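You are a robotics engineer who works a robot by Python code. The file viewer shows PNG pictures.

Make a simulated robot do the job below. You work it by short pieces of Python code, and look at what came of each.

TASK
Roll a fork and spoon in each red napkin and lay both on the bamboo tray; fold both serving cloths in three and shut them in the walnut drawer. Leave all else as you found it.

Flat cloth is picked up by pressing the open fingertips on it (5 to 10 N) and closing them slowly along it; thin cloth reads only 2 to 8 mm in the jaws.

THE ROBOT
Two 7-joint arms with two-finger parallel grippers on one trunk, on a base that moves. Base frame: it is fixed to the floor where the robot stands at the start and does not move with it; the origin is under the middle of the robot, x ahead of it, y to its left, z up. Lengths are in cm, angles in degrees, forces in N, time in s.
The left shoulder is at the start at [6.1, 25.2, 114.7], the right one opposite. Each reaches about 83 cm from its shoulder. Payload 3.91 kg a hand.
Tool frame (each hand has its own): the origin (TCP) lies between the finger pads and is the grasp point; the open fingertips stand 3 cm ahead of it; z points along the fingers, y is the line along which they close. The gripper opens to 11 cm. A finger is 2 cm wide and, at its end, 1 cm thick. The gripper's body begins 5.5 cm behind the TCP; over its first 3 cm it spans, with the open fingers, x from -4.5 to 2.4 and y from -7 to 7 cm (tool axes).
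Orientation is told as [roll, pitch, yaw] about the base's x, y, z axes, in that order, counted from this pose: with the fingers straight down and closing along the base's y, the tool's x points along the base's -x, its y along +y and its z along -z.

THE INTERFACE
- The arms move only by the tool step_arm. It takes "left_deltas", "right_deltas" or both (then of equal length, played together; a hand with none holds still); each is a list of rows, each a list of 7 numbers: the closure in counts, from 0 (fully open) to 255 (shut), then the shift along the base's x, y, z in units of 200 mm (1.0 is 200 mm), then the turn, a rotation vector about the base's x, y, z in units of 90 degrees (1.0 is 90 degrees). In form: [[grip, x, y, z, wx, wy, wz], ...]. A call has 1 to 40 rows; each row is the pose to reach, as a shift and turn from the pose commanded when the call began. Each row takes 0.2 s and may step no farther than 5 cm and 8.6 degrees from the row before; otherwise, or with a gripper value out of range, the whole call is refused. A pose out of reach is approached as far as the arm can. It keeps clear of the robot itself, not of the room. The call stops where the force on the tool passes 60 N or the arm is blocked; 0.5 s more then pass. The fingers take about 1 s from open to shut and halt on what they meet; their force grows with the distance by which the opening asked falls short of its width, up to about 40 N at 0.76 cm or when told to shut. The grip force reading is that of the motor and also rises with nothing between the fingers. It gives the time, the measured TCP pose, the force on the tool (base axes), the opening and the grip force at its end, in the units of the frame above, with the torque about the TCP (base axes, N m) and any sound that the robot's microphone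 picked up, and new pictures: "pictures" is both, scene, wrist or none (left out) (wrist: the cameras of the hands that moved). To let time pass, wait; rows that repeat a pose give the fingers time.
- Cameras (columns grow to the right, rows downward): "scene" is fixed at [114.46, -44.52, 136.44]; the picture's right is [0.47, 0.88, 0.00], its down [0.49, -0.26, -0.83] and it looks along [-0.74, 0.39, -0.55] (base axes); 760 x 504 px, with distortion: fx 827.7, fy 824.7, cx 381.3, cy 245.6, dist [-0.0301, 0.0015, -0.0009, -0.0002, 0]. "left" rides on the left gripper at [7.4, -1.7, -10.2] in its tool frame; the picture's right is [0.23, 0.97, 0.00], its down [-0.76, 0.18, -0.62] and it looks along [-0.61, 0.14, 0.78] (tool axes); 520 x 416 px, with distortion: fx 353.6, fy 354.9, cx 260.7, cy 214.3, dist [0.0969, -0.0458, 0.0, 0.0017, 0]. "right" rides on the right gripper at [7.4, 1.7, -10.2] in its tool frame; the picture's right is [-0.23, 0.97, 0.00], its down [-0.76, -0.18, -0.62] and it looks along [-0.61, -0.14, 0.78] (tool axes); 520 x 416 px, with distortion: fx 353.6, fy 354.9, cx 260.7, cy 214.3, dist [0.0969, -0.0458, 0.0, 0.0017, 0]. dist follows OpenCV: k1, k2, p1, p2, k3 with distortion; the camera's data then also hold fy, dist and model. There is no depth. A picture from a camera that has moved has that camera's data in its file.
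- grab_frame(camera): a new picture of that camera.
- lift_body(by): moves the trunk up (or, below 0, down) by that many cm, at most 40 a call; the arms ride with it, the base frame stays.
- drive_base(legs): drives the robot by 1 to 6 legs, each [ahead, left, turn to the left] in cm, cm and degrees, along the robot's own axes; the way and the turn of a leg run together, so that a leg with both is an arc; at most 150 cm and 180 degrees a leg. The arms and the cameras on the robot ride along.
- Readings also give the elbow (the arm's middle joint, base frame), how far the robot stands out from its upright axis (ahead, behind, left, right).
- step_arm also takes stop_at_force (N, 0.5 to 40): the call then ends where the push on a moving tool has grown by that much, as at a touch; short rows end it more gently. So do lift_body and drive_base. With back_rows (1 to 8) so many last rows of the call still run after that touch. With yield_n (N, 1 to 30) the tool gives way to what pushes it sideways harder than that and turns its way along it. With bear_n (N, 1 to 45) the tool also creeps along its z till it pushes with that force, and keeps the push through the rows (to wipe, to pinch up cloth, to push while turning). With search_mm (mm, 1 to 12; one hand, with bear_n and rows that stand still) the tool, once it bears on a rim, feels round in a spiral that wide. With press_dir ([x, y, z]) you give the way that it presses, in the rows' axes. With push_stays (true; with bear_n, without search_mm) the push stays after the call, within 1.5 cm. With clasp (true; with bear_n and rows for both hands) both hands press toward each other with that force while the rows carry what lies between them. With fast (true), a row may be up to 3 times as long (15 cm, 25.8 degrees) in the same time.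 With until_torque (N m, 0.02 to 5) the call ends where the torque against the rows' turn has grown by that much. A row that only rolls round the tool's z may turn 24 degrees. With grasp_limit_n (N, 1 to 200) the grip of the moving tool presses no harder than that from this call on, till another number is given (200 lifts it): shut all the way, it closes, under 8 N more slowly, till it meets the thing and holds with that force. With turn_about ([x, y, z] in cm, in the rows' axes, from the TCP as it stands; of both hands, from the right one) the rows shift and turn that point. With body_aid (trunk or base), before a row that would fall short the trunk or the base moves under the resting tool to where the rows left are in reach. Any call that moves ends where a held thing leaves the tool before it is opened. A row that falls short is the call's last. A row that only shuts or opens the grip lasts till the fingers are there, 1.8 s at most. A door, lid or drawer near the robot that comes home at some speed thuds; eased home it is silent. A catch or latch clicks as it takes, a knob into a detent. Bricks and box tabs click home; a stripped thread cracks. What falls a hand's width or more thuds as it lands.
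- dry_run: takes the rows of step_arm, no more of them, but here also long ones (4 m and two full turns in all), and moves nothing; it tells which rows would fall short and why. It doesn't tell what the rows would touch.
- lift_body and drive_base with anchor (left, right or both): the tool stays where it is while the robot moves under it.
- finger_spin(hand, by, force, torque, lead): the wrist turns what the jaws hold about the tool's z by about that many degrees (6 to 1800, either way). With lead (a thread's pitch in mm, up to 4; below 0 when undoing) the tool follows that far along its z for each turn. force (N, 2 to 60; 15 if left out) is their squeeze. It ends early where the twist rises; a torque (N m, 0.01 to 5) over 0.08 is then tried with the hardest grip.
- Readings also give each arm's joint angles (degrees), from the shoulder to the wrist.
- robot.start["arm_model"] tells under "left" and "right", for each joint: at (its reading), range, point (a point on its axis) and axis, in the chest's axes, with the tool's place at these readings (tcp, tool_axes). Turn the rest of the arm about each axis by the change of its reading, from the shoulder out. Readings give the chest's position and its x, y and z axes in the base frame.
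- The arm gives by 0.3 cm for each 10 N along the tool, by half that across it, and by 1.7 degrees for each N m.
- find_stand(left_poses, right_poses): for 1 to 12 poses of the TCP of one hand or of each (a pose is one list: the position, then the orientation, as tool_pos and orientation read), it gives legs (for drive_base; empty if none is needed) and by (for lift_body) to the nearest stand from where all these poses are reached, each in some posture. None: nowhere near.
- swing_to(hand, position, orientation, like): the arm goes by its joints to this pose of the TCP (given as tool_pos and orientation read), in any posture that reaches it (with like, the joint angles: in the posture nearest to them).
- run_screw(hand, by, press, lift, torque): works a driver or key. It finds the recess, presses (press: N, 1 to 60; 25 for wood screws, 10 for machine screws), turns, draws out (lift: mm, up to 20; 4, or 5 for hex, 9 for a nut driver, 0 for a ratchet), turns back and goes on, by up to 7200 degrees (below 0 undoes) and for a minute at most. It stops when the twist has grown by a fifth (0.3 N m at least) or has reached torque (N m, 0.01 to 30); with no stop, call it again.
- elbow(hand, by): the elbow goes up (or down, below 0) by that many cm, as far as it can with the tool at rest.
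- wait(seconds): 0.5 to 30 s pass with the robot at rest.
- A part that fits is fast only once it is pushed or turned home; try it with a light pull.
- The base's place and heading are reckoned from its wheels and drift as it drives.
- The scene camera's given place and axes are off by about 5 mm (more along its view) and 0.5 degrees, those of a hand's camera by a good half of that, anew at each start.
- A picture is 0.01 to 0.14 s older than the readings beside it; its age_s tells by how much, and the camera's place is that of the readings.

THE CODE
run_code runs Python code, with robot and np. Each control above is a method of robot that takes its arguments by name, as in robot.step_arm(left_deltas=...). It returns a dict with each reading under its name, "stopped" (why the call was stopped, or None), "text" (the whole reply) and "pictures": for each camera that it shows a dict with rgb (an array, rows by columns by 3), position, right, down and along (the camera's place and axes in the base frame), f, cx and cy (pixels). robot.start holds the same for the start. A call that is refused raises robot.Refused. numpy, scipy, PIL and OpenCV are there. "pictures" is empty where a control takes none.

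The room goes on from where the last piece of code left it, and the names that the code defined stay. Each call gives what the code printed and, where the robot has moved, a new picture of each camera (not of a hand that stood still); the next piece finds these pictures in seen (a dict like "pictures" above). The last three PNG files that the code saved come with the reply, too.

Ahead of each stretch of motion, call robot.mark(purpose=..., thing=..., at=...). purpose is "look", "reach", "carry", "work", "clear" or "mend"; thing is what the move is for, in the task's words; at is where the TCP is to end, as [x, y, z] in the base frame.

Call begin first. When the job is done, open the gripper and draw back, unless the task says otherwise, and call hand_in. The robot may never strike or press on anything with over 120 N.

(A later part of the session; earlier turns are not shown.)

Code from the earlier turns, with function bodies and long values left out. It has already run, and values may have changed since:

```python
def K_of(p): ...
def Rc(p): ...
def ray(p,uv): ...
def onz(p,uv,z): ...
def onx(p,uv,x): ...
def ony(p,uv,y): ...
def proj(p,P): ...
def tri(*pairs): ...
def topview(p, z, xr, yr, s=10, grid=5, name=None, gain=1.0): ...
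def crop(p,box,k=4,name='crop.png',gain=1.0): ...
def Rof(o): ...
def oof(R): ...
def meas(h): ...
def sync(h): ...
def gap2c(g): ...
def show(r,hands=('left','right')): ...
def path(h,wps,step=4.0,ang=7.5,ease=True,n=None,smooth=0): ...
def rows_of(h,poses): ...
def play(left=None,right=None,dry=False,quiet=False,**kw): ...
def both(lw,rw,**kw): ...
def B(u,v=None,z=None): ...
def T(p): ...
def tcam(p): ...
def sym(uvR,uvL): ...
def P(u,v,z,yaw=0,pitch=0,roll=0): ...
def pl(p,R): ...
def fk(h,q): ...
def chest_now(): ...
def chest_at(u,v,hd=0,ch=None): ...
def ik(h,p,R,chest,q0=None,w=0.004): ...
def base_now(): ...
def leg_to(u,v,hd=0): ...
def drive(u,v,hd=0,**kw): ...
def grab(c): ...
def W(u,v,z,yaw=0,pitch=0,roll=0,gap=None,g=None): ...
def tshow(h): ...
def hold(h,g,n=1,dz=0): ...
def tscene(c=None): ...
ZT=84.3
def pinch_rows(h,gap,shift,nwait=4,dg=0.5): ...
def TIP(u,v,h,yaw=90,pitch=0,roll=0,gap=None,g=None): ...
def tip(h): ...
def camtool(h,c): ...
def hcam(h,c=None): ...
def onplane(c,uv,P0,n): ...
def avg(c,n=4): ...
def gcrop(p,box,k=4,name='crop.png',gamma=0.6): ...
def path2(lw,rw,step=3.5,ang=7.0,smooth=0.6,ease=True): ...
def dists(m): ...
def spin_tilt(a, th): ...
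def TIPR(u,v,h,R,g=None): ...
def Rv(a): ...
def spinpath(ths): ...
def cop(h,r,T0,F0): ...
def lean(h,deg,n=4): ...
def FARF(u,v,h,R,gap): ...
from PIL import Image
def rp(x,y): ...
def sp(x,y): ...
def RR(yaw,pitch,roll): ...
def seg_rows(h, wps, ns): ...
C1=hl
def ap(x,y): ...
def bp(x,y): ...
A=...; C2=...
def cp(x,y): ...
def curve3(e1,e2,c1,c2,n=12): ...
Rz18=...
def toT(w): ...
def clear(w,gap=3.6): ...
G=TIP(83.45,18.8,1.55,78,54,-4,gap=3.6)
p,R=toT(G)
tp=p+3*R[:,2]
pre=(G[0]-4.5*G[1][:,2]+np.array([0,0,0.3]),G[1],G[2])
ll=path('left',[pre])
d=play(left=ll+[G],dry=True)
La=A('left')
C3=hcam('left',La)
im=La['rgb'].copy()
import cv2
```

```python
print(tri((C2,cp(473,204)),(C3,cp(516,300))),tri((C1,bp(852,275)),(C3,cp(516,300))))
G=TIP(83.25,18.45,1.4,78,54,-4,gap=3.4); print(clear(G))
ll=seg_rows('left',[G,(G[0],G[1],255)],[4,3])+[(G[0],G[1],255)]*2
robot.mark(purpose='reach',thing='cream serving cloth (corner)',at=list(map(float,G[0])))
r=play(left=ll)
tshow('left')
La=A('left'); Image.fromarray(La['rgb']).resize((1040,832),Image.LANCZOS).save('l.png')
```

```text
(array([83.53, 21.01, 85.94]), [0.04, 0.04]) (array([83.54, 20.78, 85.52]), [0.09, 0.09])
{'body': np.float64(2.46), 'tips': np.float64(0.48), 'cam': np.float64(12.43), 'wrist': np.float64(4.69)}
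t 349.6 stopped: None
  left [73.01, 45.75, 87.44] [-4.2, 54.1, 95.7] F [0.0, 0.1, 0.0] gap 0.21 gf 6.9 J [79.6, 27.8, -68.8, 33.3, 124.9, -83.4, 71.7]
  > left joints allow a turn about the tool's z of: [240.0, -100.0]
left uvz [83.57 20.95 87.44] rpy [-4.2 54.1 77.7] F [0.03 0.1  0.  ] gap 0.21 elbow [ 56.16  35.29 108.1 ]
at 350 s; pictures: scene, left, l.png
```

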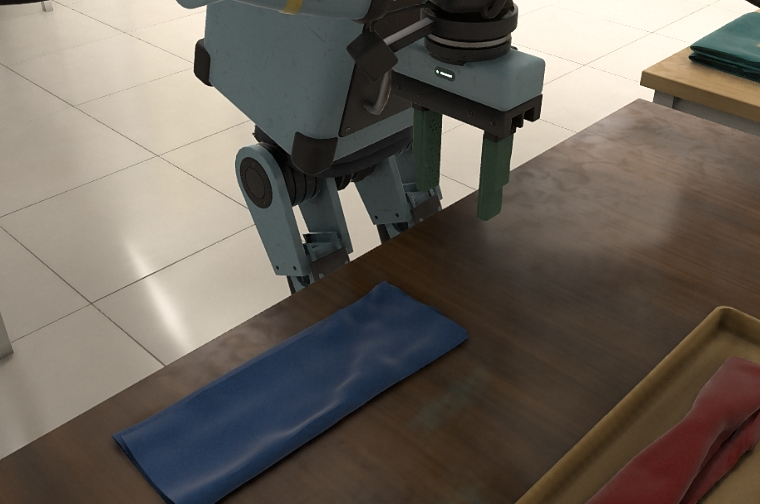

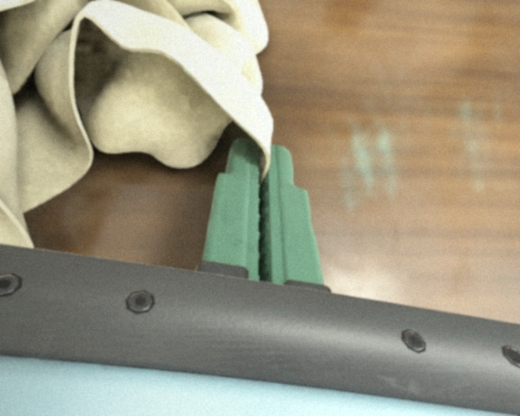

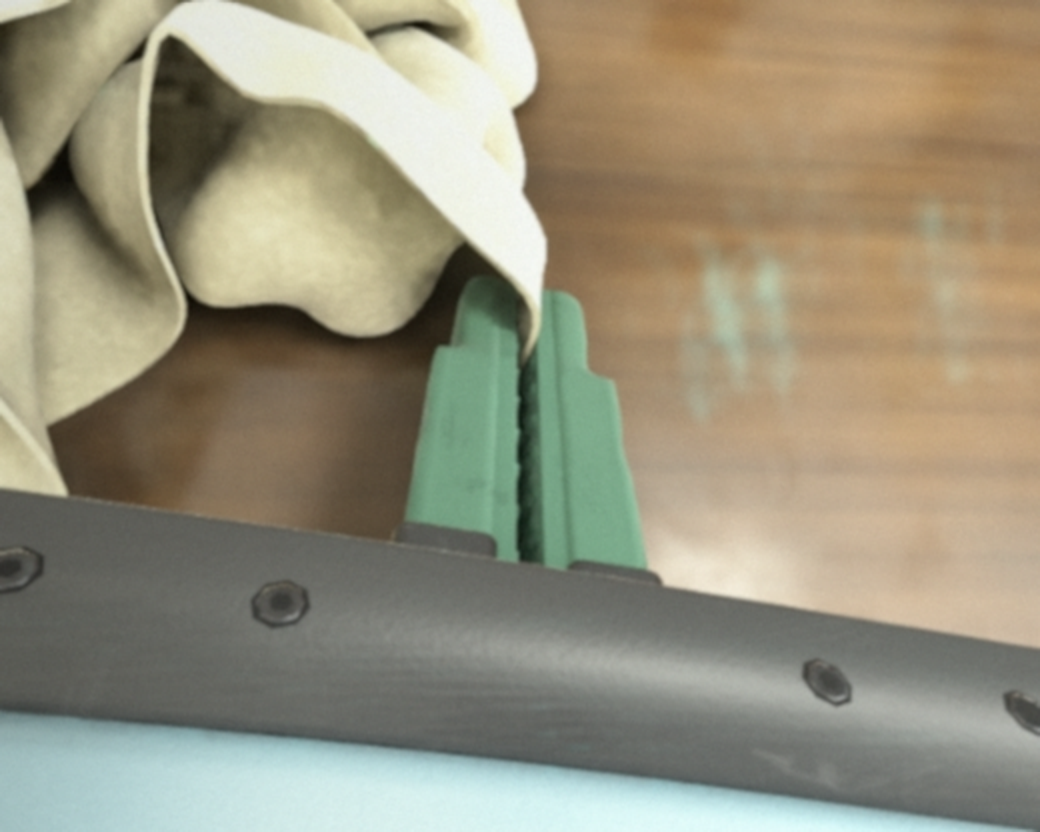

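```python
ts=tscene(grab('scene'))
for q_ in [(62,8,15),(62,0,15),(62,-8,15),(60,0,30),(60,10,2),(58,-5,40)]:
    print(q_,proj(ts,np.array([np.array(q_)+[0,0,ZT]]))[0])
ll=path('left',[TIP(83,18,12,80,35,0,g=255),TIP(79,13,30,88,8,0,g=255),TIP(71,4,48,90,-10,0,g=255)],smooth=0.6,step=3.6)
rr=path('right',[TIP(68,-27,19,90,-55,0,gap=5)],n=len(ll))
d=play(left=ll,right=rr,dry=True); print(len(ll),d['text'][:600])
```

```text
(62, 8, 15) [695.66 100.91]
(62, 0, 15) [660.4  122.92]
(62, -8, 15) [620.89 147.55]
(60, 0, 30) [669.91 -24.13]
(60, 10, 2) [666.03 189.53]
(58, -5, 40) [ 642.8  -131.35]
17 rows: every row is in reach
17 every row is in reach
at 350 s; pictures: scene
```

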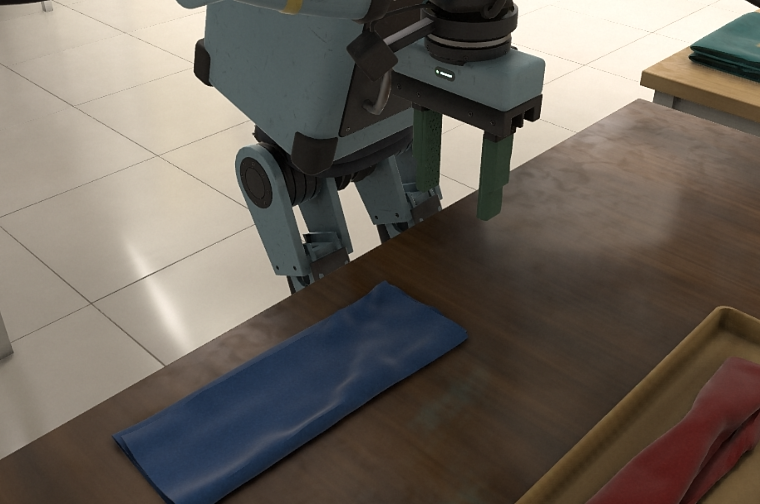

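```python
robot.mark(purpose='carry',thing='cream serving cloth',at=list(map(float,ll[-1][0])))
r=play(left=ll,right=rr)
tshow('left');tshow('right')
if r['stopped'] is None:
    robot.mark(purpose='carry',thing='cream serving cloth',at=list(map(float,B(60,4,ZT+51))))
    r=drive(14,-3,0)
    tshow('left');tshow('right')
    sa=A('scene'); Ra=A('right')
    crop(sa,(520,0,760,280),k=4,name='s1.png')
```

```text
t 353.5 stopped: None
  left [66.4, 25.4, 135.19] [0.0, -9.8, 108.1] F [0.0, 0.0, -0.4] gap 0.21 gf 7.1 J [152.5, 7.0, -103.8, 63.0, 127.3, -112.1, 143.9]
  right [73.75, -6.89, 105.01] [0.1, -54.7, 107.8] F [-0.1, -0.3, -0.9] gap 5.15 gf 0.1 J [109.2, 73.6, -101.3, 107.2, 141.3, -56.9, -77.1]
  > left joints allow a turn about the tool's z of: [310.0, -40.0]
  > right joints allow a turn about the tool's z of: [260.0, -100.0]
left uvz [ 71.     3.64 135.19] rpy [ 0.  -9.8 90.1] F [ 0.   0.  -0.4] gap 0.21 elbow [ 52.7   23.36 144.4 ]
right uvz [ 68.01 -29.34 105.01] rpy [  0.1 -54.7  89.8] F [-0.19 -0.25 -0.9 ] gap 5.15 elbow [ 41.17 -59.3  121.09]
t 355.6 stopped: None
  left [56.4, 21.17, 135.18] [0.0, -9.7, 107.7] F [-0.1, 0.2, -0.4] gap 0.21 gf 7.4 J [152.5, 7.0, -103.7, 62.9, 127.2, -112.1, 143.9]
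  right [63.48, -11.18, 104.95] [0.0, -55.0, 107.5] F [0.2, -0.2, -0.8] gap 5.15 gf 0.1 J [109.0, 73.6, -101.2, 107.1, 141.6, -56.9, -77.5]
base (table axes) [13.61 -3.44  0.  ] -0.3000000000000007 stands out [52.0, 28.0, 34.0, 63.0]
left uvz [ 60.18   2.71 135.18] rpy [ 0.  -9.7 89.7] F [-0.03  0.22 -0.4 ] gap 0.21 elbow [ 41.92  22.54 144.39]
right uvz [ 56.92 -30.25 104.95] rpy [ -0.  -55.   89.5] F [ 0.13 -0.25 -0.8 ] gap 5.15 elbow [ 29.8  -60.06 121.11]
at 361 s; pictures: scene, right, left, s1.png
```

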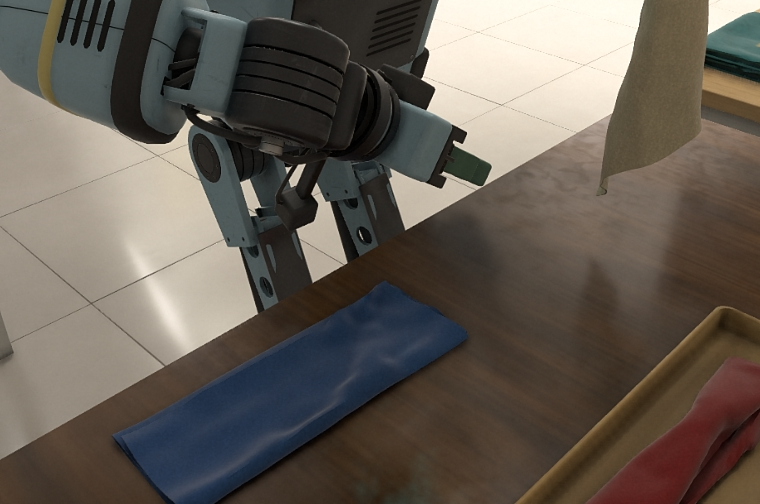

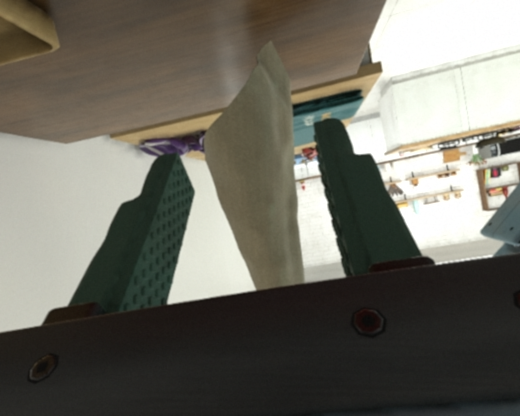

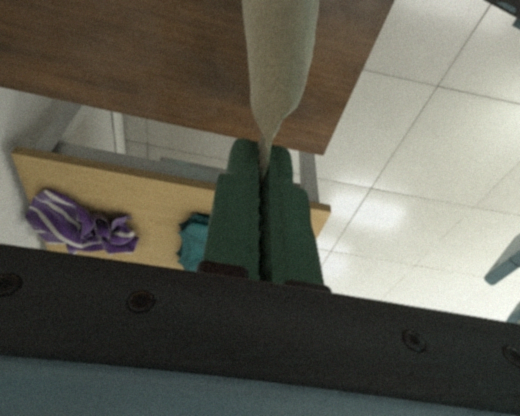

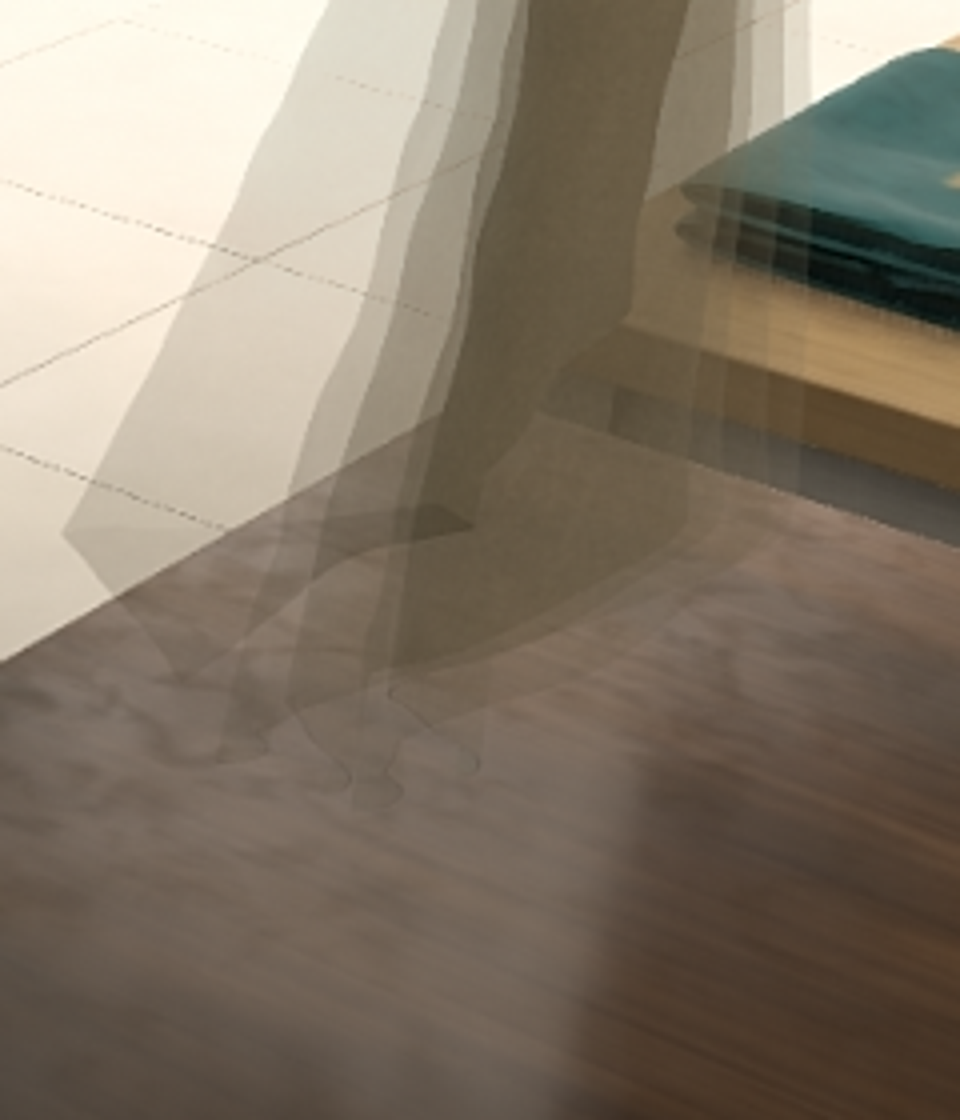

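```python
s1=grab('scene'); R1=grab('right'); L1=grab('left')
s2=grab('scene')
print(np.abs(s1['rgb'].astype(float)-s2['rgb'])[0:220,560:720].mean())
gcrop(s2,(540,0,760,230),k=4,name='s1.png',gamma=0.7)
gcrop(R1,(170,20,350,300),k=4,name='r.png',gamma=0.7)
gcrop(L1,(190,0,370,220),k=4,name='l.png',gamma=0.6)
```

```text
0.8784469696969697
at 363 s; pictures: s1.png, r.png, l.png
```

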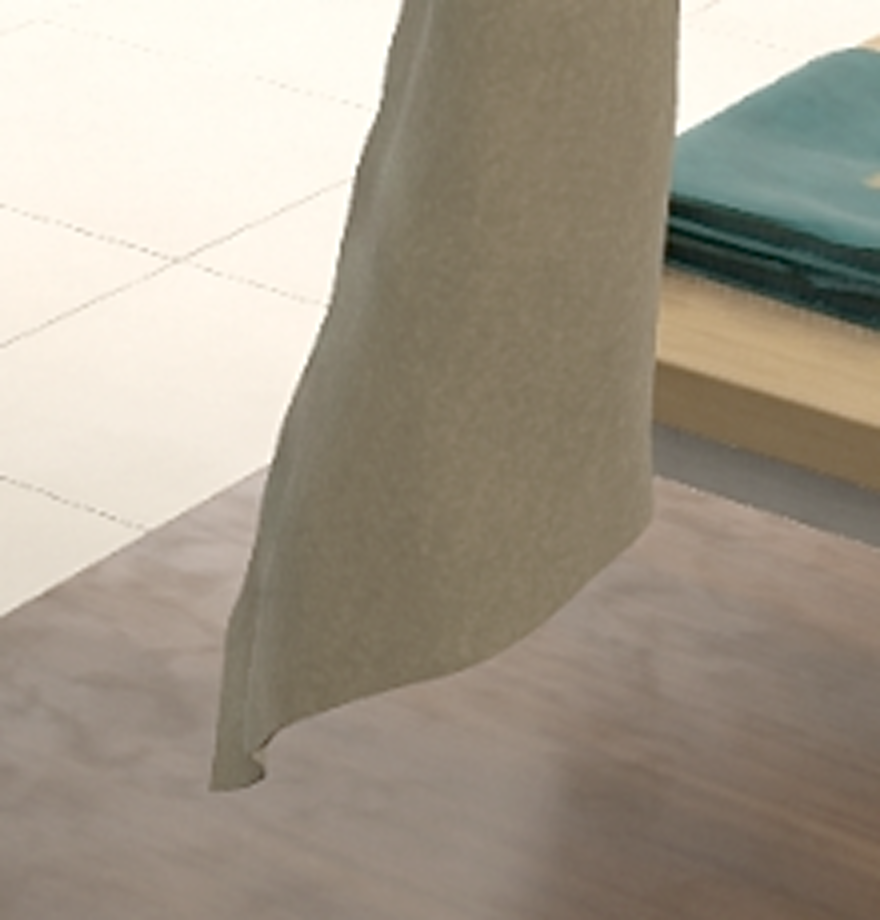

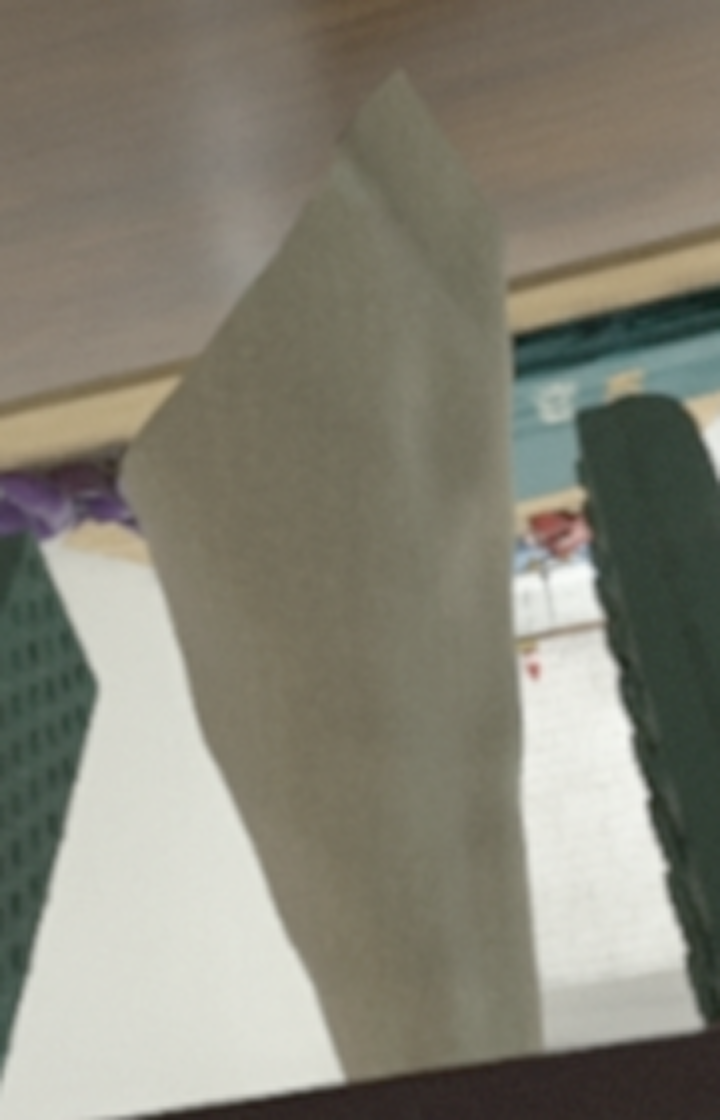

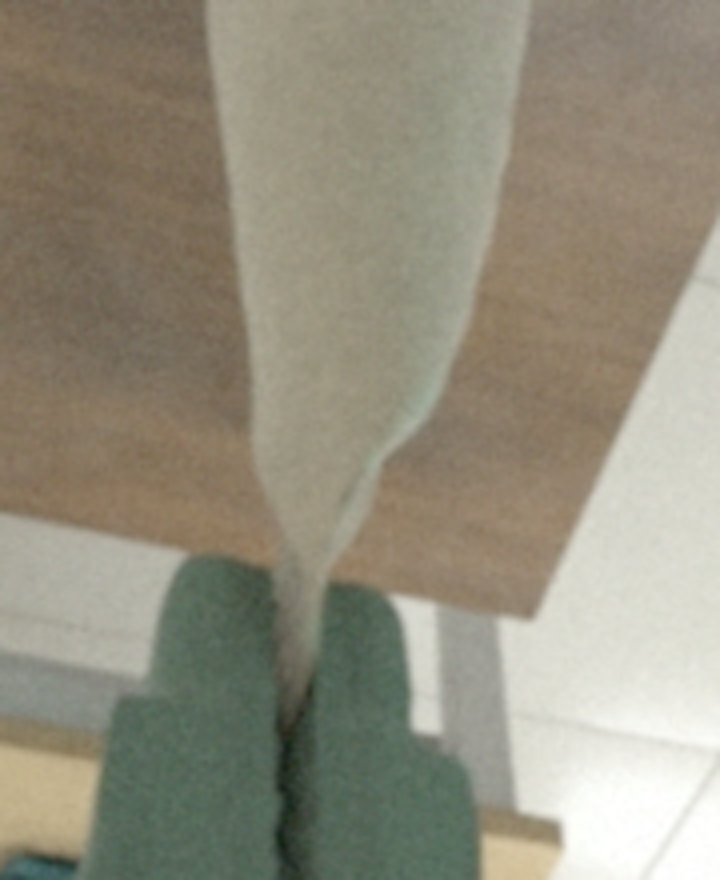

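```python
La=A('left',12)
im=La['rgb'].astype(float)
sub=im[70:200,235:320]
g=sub.mean(2); g=cv2.GaussianBlur(g,(0,0),0.6)
g=np.clip((g-60)/(150-60),0,1)*255
Image.fromarray(g.astype(np.uint8)).resize((85*8,130*8),Image.BICUBIC).save('l.png')
gcrop(La,(190,0,370,220),k=4,name='l2.png',gamma=0.7)
hr=hcam('right',A('right',4)); ts=tscene(A('scene',4))
print('bottom',tri((ts,(540+210/4,790/4)),(hr,(170+402/4,20+70/4))))
print('far shoulder',tri((ts,(540+650/4,520/4)),(hr,(170+122/4,20+470/4))))
```

```text
bottom (array([55.87, -0.39, 87.37]), [0.4, 0.4])
far shoulder (array([66.32,  1.85, 97.36]), [1.75, 1.75])
at 363 s; pictures: l.png, l2.png
```

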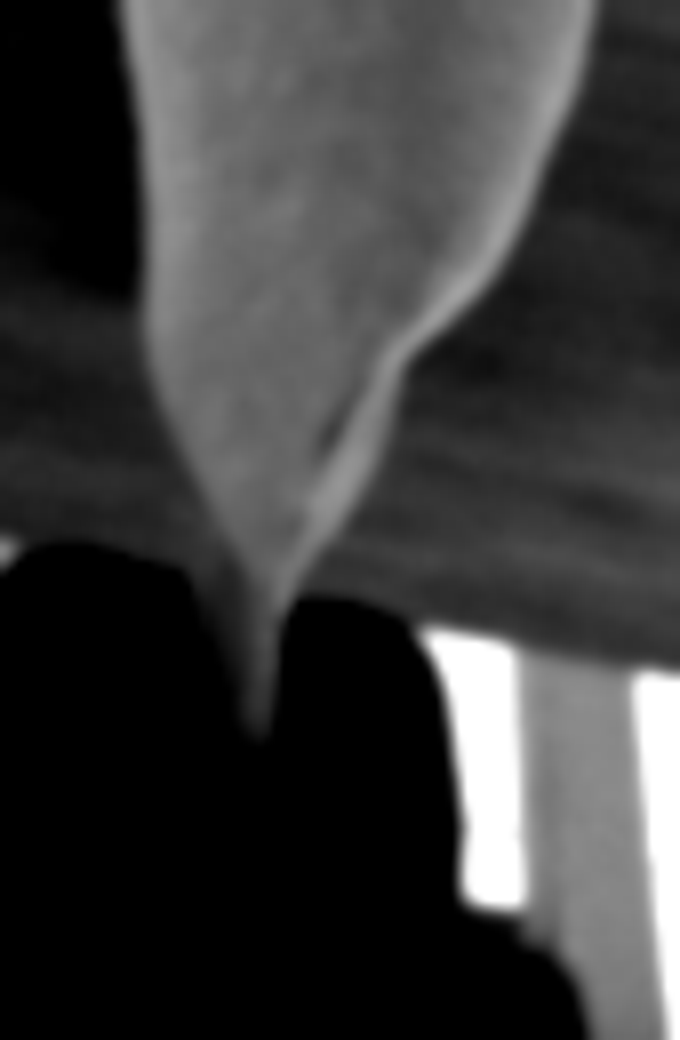

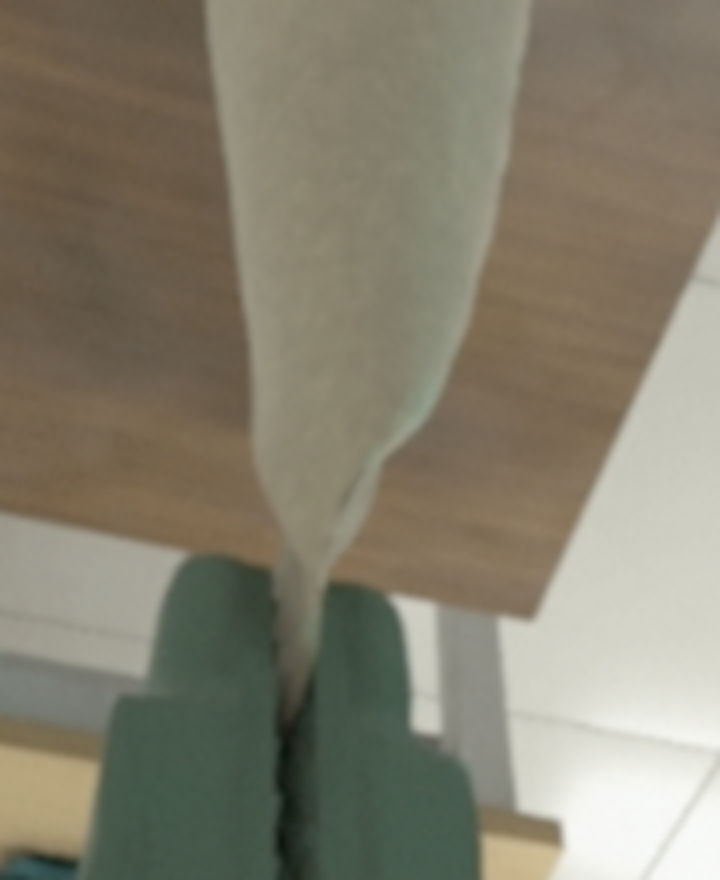

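```python
tl=tip('left'); print(tl)
ll=path('left',[TIP(60.2,3.1,48,25,-14,0,g=255),TIP(60.2,3.1,48,-45,-18,0,g=255)],ang=7.0,smooth=0.6)
d=play(left=ll,dry=True); print(len(ll),d['text'][:400])
if 'every row' in d['text']:
    robot.mark(purpose='work',thing='cream serving cloth (bring a side corner round)',at=list(map(float,ll[-1][0])))
    r=play(left=ll); tshow('left')
```

```text
[60.18  3.21 47.92]
22 rows: every row is in reach
22 every row is in reach
t 367.7 stopped: None
  left [55.42, 21.93, 135.19] [0.0, -17.9, -27.1] F [-0.2, 0.0, -0.5] gap 0.21 gf 7.2 J [140.0, 24.6, -78.4, 85.3, 112.4, -99.0, 23.4]
  > left joints allow a turn about the tool's z of: [200.0, -160.0]
left uvz [ 59.48   3.73 135.19] rpy [  0.  -17.9 -45.1] F [-0.19  0.06 -0.5 ] gap 0.21 elbow [ 44.03  32.59 138.8 ]
at 368 s; pictures: scene, left
```

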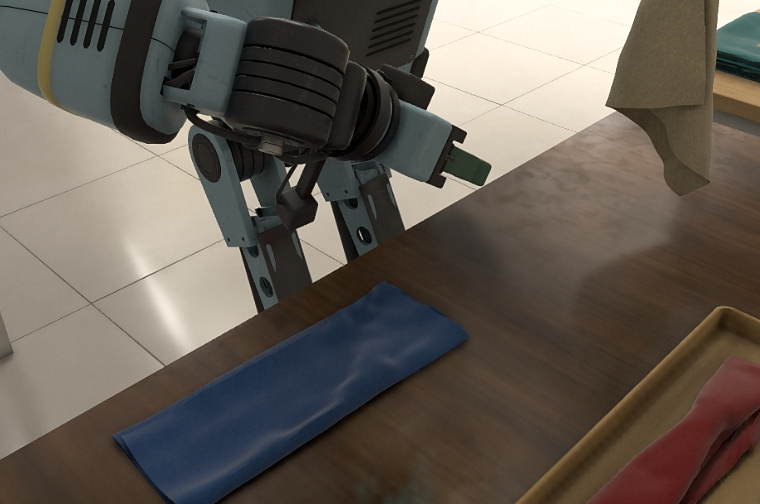

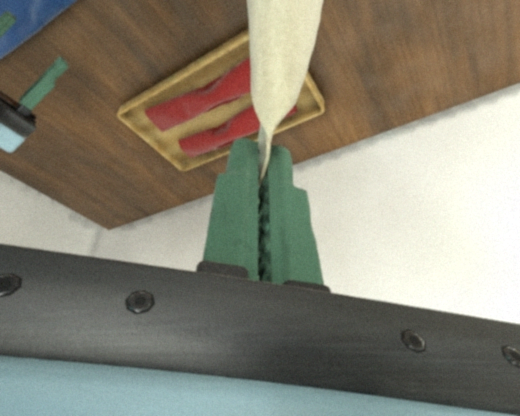

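```python
for i in range(12):
    s1=grab('scene'); s2=grab('scene')
    df=np.abs(s1['rgb'].astype(float)-s2['rgb'])[0:220,560:740].mean(); print(round(df,2),end=' ')
    if df<1.0: break
sa=A('scene',4); Ra=A('right',6); La=A('left',8)
gcrop(sa,(560,0,760,230),k=4,name='s1.png',gamma=0.7)
gcrop(Ra,(150,10,350,300),k=4,name='r.png',gamma=0.7)
crop(La,(225,60,335,200),k=6,name='l.png')
```

```text
0.87
at 370 s; pictures: s1.png, r.png, l.png
```

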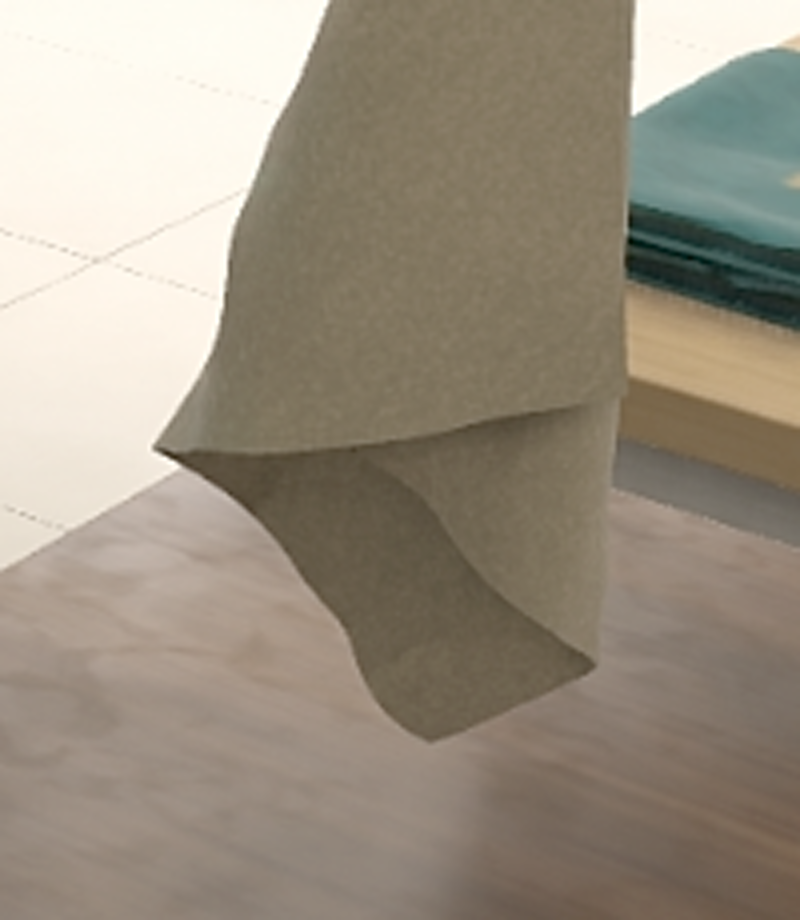

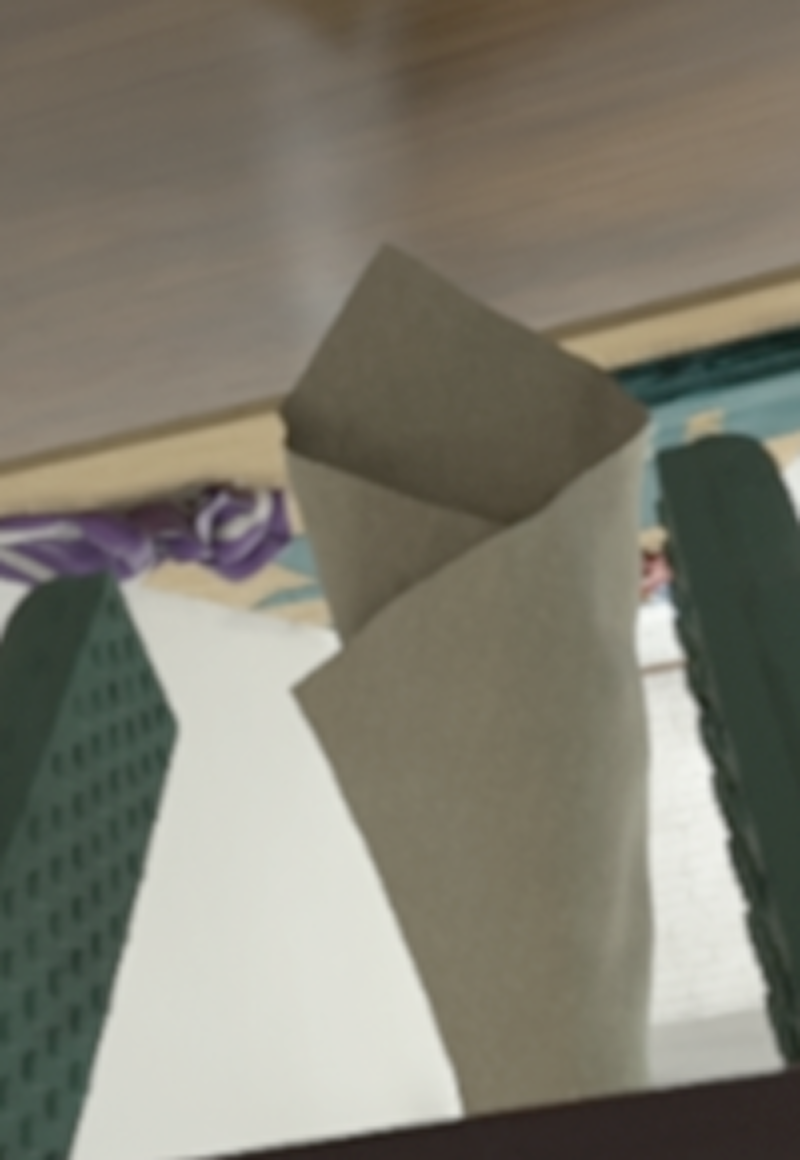

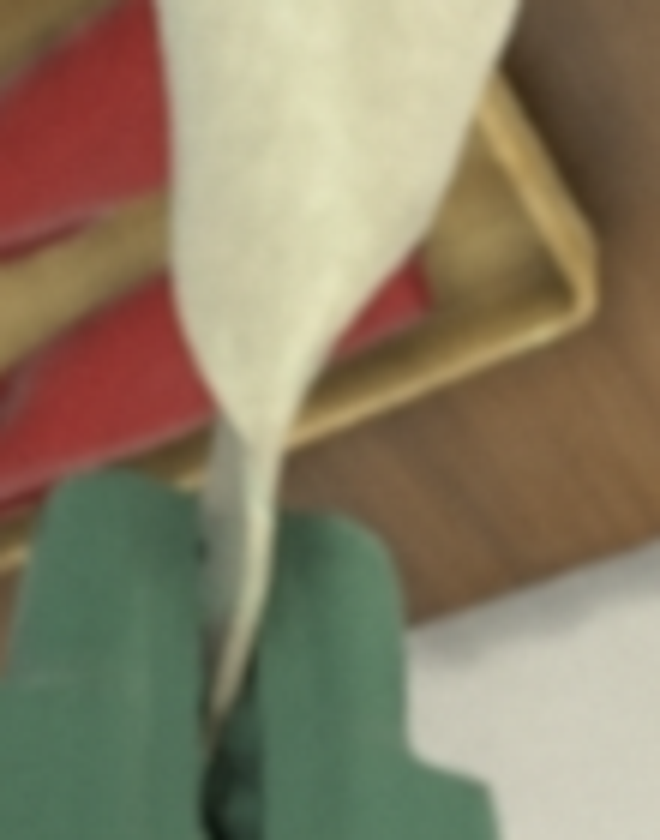

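```python
hr=hcam('right',Ra); ts=tscene(sa)
S=lambda x,y:(560+x/4-0.375,y/4-0.375); Q=lambda x,y:(150+x/4-0.375,10+y/4-0.375)
print('K3',tri((ts,S(627,392)),(hr,Q(291,690))))
print('near fold',tri((ts,S(155,449)),(hr,Q(650,422))))
print('bottom',tri((ts,S(432,742)),(hr,Q(387,242))))
print('far fold',tri((ts,S(597,665)),(hr,Q(282,415))))
print('lower edge'); curve3([S(627,392),S(560,408),S(450,432),S(350,447),S(250,453),S(160,449)],[Q(291,690),Q(345,648),Q(410,588),Q(480,543),Q(535,515),Q(590,465),Q(650,422)],ts,hr,8)
print('up edge'); curve3([Q(291,690),Q(325,760),Q(365,850),Q(410,960),Q(445,1060)],[S(627,392),S(625,300),S(629,150),S(633,0)],hr,ts,5)
```

```text
K3 (array([ 65.8 ,   3.98, 101.87]), [0.22, 0.22])
near fold (array([52.51,  4.21, 95.84]), [0.3, 0.3])
bottom (array([60.39,  9.5 , 86.76]), [0.44, 0.44])
far fold (array([65.19,  8.17, 91.96]), [0.24, 0.24])
lower edge
[61.61 14.89 13.13] 0.0
[61.07 11.61 13.49] 0.01
[60.36  8.88 13.69] 0.0
[59.5   6.6  13.75] 0.0
[58.47  4.67 13.73] 0.0
[57.19  3.25 13.62] 0.0
[52.98  7.53 10.84] 0.0
[52.5   4.5  11.47] 0.28
up edge
[65.8   3.98 17.57] 0.22
[65.04  3.88 20.63] 0.02
[64.3   4.04 23.96] 0.0
[63.63  4.03 27.27] 0.01
[63.56  1.85 29.19] 1.29
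at 370 s; pictures: none, as the robot has not moved
```

```python
from scipy.optimize import least_squares
apex=np.array([60.2,3.2,ZT+47.9+1.8])
K3=np.array([65.8,3.98,101.87]); NF=np.array([52.51,4.21,95.84]); L0=np.linalg.norm(K3-apex); print(L0)
es=np.array([S(627,392),S(560,408),S(450,432),S(350,447),S(250,453),S(160,449)]); eq=np.array([Q(291,690),Q(345,648),Q(410,588),Q(480,543),Q(535,515),Q(590,465),Q(650,422)])
def dpoly(p,e):
    a=e[:-1];b=e[1:];t=np.clip(((p-a)*(b-a)).sum(1)/((b-a)**2).sum(1),0,1); return np.linalg.norm(a+t[:,None]*(b-a)-p,axis=1).min()
N=8
def res(x):
    Pn=np.vstack([K3,x[:-1].reshape(-1,3),NF]); ds=x[-1]; o=[]
    ps=proj(ts,Pn); pq=proj(hr,Pn)
    for i in range(1,N):
        o+= [dpoly(ps[i],es)/3,dpoly(pq[i],eq)/3,(np.linalg.norm(Pn[i]-apex)-np.hypot(L0,i*ds))/0.4]
        o+=list((Pn[i-1]-2*Pn[i]+Pn[i+1])*0.8)
    o+=list((np.linalg.norm(np.diff(Pn,axis=0),axis=1)-ds)*5)
    o.append((np.linalg.norm(NF-apex)-np.hypot(L0,N*ds))/0.4)
    return o
t_=np.linspace(0,1,N+1)[1:-1,None]
x0=(K3+(NF-K3)*t_+np.sin(np.pi*t_)*np.array([0,-5,0])).ravel()
so=least_squares(res,np.r_[x0,2.4]); print(so.cost,so.x[-1]); print(np.round(so.x[:-1].reshape(-1,3)-[0,0,ZT],1))
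```

```text
32.62369231095707
7.481757198167546 2.6100786381189045
[[64.8  1.6 17.5]
 [63.6 -0.7 17.3]
 [61.7 -2.3 16.7]
 [59.5 -1.7 15.7]
 [57.9  0.  14.7]
 [56.5  1.9 13.7]
 [54.7  3.4 12.6]]
at 370 s; pictures: none, as the robot has not moved
```

```python
ll=path('left',[TIP(60.2,3.1,48,-115,-18,0,g=255),TIP(60.2,3.1,48,-185,-18,0,g=255)],ang=6.5,smooth=0.6)
rr=path('right',[TIP(58.8,-10,19.3,105,-82,0,gap=4.0)],n=len(ll))
d=play(left=ll,right=rr,dry=True); print(len(ll),d['text'][:400])
if 'every row' in d['text']:
    robot.mark(purpose='reach',thing='cream serving cloth (second corner)',at=list(map(float,rr[-1][0])))
    r=play(left=ll,right=rr); tshow('left'); tshow('right')
    def settle(box=(0,220,560,740),n=14):
        for i in range(n):
            s1=grab('scene'); s2=grab('scene')
            df=np.abs(s1['rgb'].astype(float)-s2['rgb'])[box[0]:box[1],box[2]:box[3]].mean(); print(round(df,2),end=' ')
            if df<1.0: break
    settle()
    sa=A('scene',3); Ra=A('right',4)
    gcrop(sa,(540,0,760,230),k=4,name='s1.png',gamma=0.7)
    gcrop(Ra,(130,10,390,300),k=3,name='r.png',gamma=0.7)
```

```text
24 rows: every row is in reach
24 every row is in reach
t 374.8 stopped: None
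  left [56.78, 21.84, 135.24] [0.1, -17.6, -164.7] F [-0.3, 0.2, -0.4] gap 0.21 gf 7.1 J [157.1, -2.1, -134.9, 46.4, 163.3, -115.3, -146.5]
  right [60.55, 6.08, 104.11] [-0.2, -81.6, 123.0] F [0.0, -0.7, -1.2] gap 3.95 gf 0.0 J [72.3, 43.1, -63.4, 91.8, 145.0, -63.2, -84.1]
  > left joints allow a turn about the tool's z of: [20.0, -320.0]
  > right joints allow a turn about the tool's z of: [270.0, -100.0]
left uvz [ 60.75   3.23 135.24] rpy [  0.1 -17.6 177.3] F [-0.22  0.28 -0.4 ] gap 0.21 elbow [ 40.92  18.13 145.19]
right uvz [ 59.47 -12.93 104.11] rpy [ -0.2 -81.6 105. ] F [-0.22 -0.67 -1.2 ] gap 3.95 elbow [ 39.69 -49.69 107.3 ]
3.9 3.12 0.87
at 376 s; pictures: scene, right, left, s1.png, r.png
```

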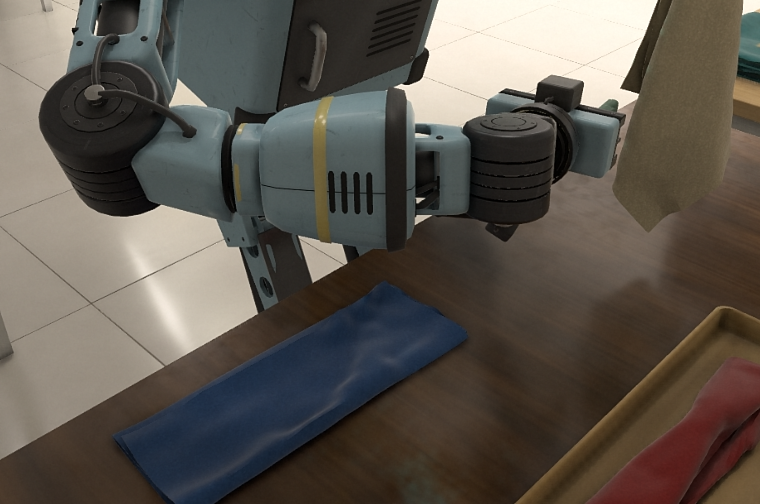

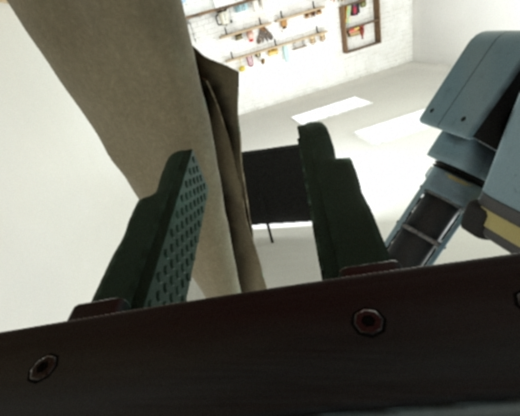

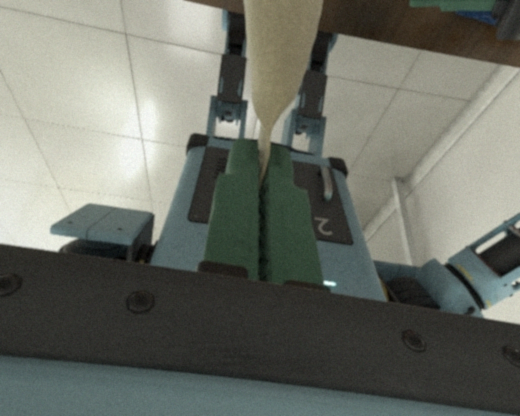

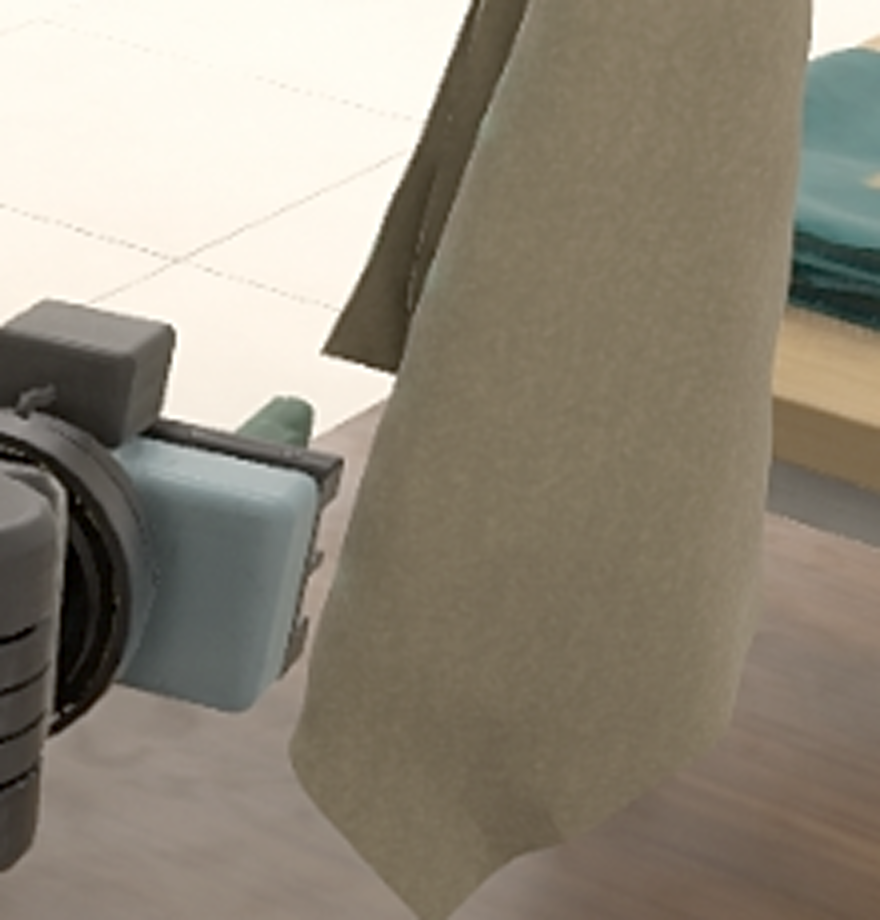

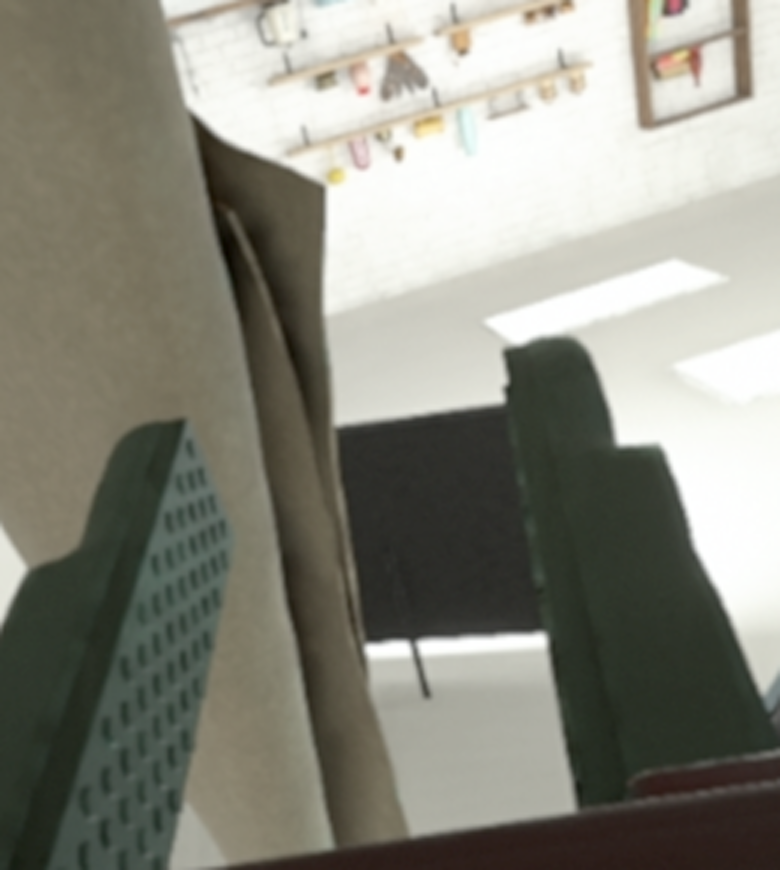

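```python
hr=hcam('right',Ra); ts=tscene(sa)
S=lambda x,y:(540+x/4-0.375,y/4-0.375); Q=lambda x,y:(130+x/3-0.33,10+y/3-0.33)
k3,e=tri((ts,S(322,352)),(hr,Q(326,186))); print('K3',k3-[0,0,ZT],e)
print('K1?',tri((ts,S(409,310)),(hr,Q(228,207))))
print('near finger tip',tri((ts,S(305,398)),(hr,Q(560,338))), tip('right'))
print('lower edge'); curve3([S(322,352),S(395,373)],[Q(326,186),Q(260,158),Q(215,135),Q(192,110)],ts,hr,4)
print('up edge'); curve3([S(322,352),S(360,280),S(410,170),S(472,0)],[Q(326,186),Q(326,300),Q(335,430),Q(352,560),Q(368,680)],ts,hr,6)
print('inner'); curve3([S(409,310),S(420,240),S(440,160),S(485,10)],[Q(228,207),Q(270,300),Q(305,410),Q(335,540),Q(365,680)],ts,hr,5)
print('far fold'); curve3([S(395,373),S(430,270),S(480,130),S(530,0)],[Q(170,30),Q(192,110),Q(225,250),Q(262,420),Q(300,650)],ts,hr,5)
```

```text
K3 [56.64  0.6  17.05] [0.22, 0.22]
K1? (array([ 58.28,   2.9 , 101.88]), [0.79, 0.79])
near finger tip (array([ 56.73,  -5.77, 103.12]), [2.48, 2.48]) [ 58.71 -10.06  19.37]
lower edge
[56.64  0.6  17.05] 0.22
[56.89  1.19 16.91] 0.0
[57.31  1.84 16.63] 0.0
[57.73  2.49 16.36] 0.01
up edge
[57.51 -1.5  18.1 ] 0.0
[57.76 -0.62 19.81] 0.0
[57.99  0.03 21.6 ] 0.01
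[58.21  0.54 23.43] 0.0
[58.4   0.9  25.27] 0.0
[58.57  1.32 27.06] 0.01
inner
[58.67  0.71 18.96] 0.01
[58.61  0.75 21.05] 0.0
[58.64  1.02 23.02] 0.01
[58.72  1.31 24.94] 0.0
[58.8   1.64 26.8 ] 0.0
far fold
[59.44 -1.02 17.93] 0.01
[59.64 -0.61 20.47] 0.0
[59.92 -0.3  22.97] 0.0
[60.2   0.06 25.36] 0.01
[60.5   0.41 27.69] 0.0
at 376 s; pictures: none, as the robot has not moved
```

```python
def ray(c,uv):
    p=onz(c,uv,c['position'][2]+1.0); d=p-np.array(c['position']); 
    d=d/np.linalg.norm(d)
    if d@np.array(c['along'])<0: d=-d
    return np.array(c['position']),d
print(hr['position'],ts['position'])
tl=tip('left'); apex=np.array([tl[0],tl[1],ZT+tl[2]+1.8]); print(apex)
for nm,uv in [('K3',Q(326,186)),('e1',Q(260,158)),('e2',Q(215,135)),('e3',Q(192,110)),('K1',Q(228,207))]:
    o,d=ray(hr,uv)
    print(nm,[ (np.round(o+t*d-[0,0,ZT],1).tolist(),round(np.linalg.norm(o+t*d-apex),1), np.round((proj(ts,np.array([o+t*d]))[0]-[540,0])*4).tolist()) for t in (20,22,24,26,28,30)],'\n')
```

```text
[ 60.25 -24.31  98.01] [ 96.3  -77.47 136.69]
[ 59.84   3.26 134.18]
Traceback (most recent call last):
  File "code2", line 10, in onz
    o,d=ray(p,uv); return o+d*(z-o[2])/d[2]
        ~~~^^^^^^
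  File "code132", line 2, in ray
    p=onz(c,uv,c['position'][2]+1.0); d=p-np.array(c['position']);
  File "code2", line 10, in onz
    o,d=ray(p,uv); return o+d*(z-o[2])/d[2]
        ~~~^^^^^^
  File "code132", line 2, in ray
    p=onz(c,uv,c['position'][2]+1.0); d=p-np.array(c['position']);
RecursionError: maximum recursion depth exceeded
at 376 s; pictures: none, as the robot has not moved
```

```python
def ray(p,uv):
    K=np.array([[p['f'],0,p['cx']],[0,p.get('fy',p['f']),p['cy']],[0,0,1.0]])
    x,y=cv2.undistortPoints(np.array([[uv]],float),K,np.array(p['dist'],float))[0,0]
    d=np.linalg.solve(Rc(p),np.array([x,y,1.0]))
    return np.array(p['position'],float), d/np.linalg.norm(d)
o,d=ray(hr,(100,50)); print(proj(hr,[o+30*d])); print(tri((ts,S(322,352)),(hr,Q(326,186))))
for nm,uv in [('K3',Q(326,186)),('e1',Q(260,158)),('e2',Q(215,135)),('e3',Q(192,110)),('K1',Q(228,207))]:
    o,d=ray(hr,uv); print(nm)
    for t in (22,24,26,28,30):
        print('   ',np.round(o+t*d-[0,0,ZT],1).tolist(),round(np.linalg.norm(o+t*d-apex),1), np.round((proj(ts,np.array([o+t*d]))[0]-[540,0])*4).tolist())
```

```text
[[100.  50.]]
(array([ 56.64,   0.61, 101.35]), [0.22, 0.22])
K3
    [57.3, -2.7, 16.5] 34.0 [280.0, 417.0]
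    [57.0, -0.7, 16.8] 33.5 [311.0, 384.0]
    [56.7, 1.2, 17.0] 33.1 [342.0, 352.0]
    [56.5, 3.2, 17.3] 32.8 [371.0, 320.0]
    [56.2, 5.2, 17.5] 32.6 [400.0, 290.0]
e1
    [58.3, -2.5, 15.8] 34.6 [314.0, 452.0]
    [58.2, -0.5, 16.0] 34.2 [348.0, 422.0]
    [58.0, 1.5, 16.1] 33.8 [382.0, 392.0]
    [57.8, 3.5, 16.3] 33.6 [414.0, 363.0]
    [57.6, 5.4, 16.5] 33.5 [445.0, 335.0]
e2
    [59.0, -2.4, 15.2] 35.1 [336.0, 478.0]
    [58.9, -0.4, 15.3] 34.7 [371.0, 450.0]
    [58.8, 1.6, 15.5] 34.5 [406.0, 422.0]
    [58.7, 3.6, 15.6] 34.3 [440.0, 395.0]
    [58.6, 5.6, 15.8] 34.2 [473.0, 368.0]
e3
    [59.3, -2.4, 14.7] 35.6 [343.0, 497.0]
    [59.2, -0.4, 14.8] 35.2 [379.0, 470.0]
    [59.1, 1.6, 14.9] 35.0 [414.0, 444.0]
    [59.0, 3.6, 15.0] 34.9 [448.0, 418.0]
    [58.9, 5.6, 15.1] 34.9 [482.0, 393.0]
K1
    [59.2, -2.5, 16.4] 34.0 [346.0, 439.0]
    [59.1, -0.5, 16.7] 33.4 [383.0, 407.0]
    [59.0, 1.5, 16.9] 33.0 [419.0, 376.0]
    [58.9, 3.4, 17.2] 32.7 [454.0, 346.0]
    [58.8, 5.4, 17.4] 32.6 [488.0, 317.0]
at 376 s; pictures: none, as the robot has not moved
```

```python
rr=path('right',[TIP(56.5,-3.5,18.6,92,-82,0,gap=3.0),TIP(56.5,2.6,18.1,90,-82,0,gap=3.0)],step=2.2,smooth=0.5)
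d=play(right=rr,dry=True); print(len(rr),d['text'][:300])
if 'every row' in d['text']:
    robot.mark(purpose='reach',thing='cream serving cloth (second corner)',at=list(map(float,rr[-1][0])))
    r=play(right=rr); tshow('right'); settle()
    Ra2=A('right',4); gcrop(Ra2,(130,40,390,300),k=4,name='r.png',gamma=0.6)
    sa2=A('scene',3); gcrop(sa2,(580,20,720,160),k=6,name='s1.png',gamma=0.7)
```

```text
9 rows: every row is in reach
9 every row is in reach
t 378.7 stopped: None
  right [53.76, 17.06, 102.8] [-0.4, -82.0, 108.6] F [0.2, -0.8, -1.3] gap 3.06 gf 0.0 J [73.1, 36.1, -74.7, 106.6, 129.6, -25.9, -68.8]
  > right joints allow a turn about the tool's z of: [260.0, -120.0]
right uvz [ 56.4   -0.39 102.8 ] rpy [ -0.4 -82.   90.6] F [-0.06 -0.82 -1.3 ] gap 3.06 elbow [ 41.64 -46.23 105.91]
3.37 2.04 0.88
at 381 s; pictures: scene, right, r.png, s1.png
```

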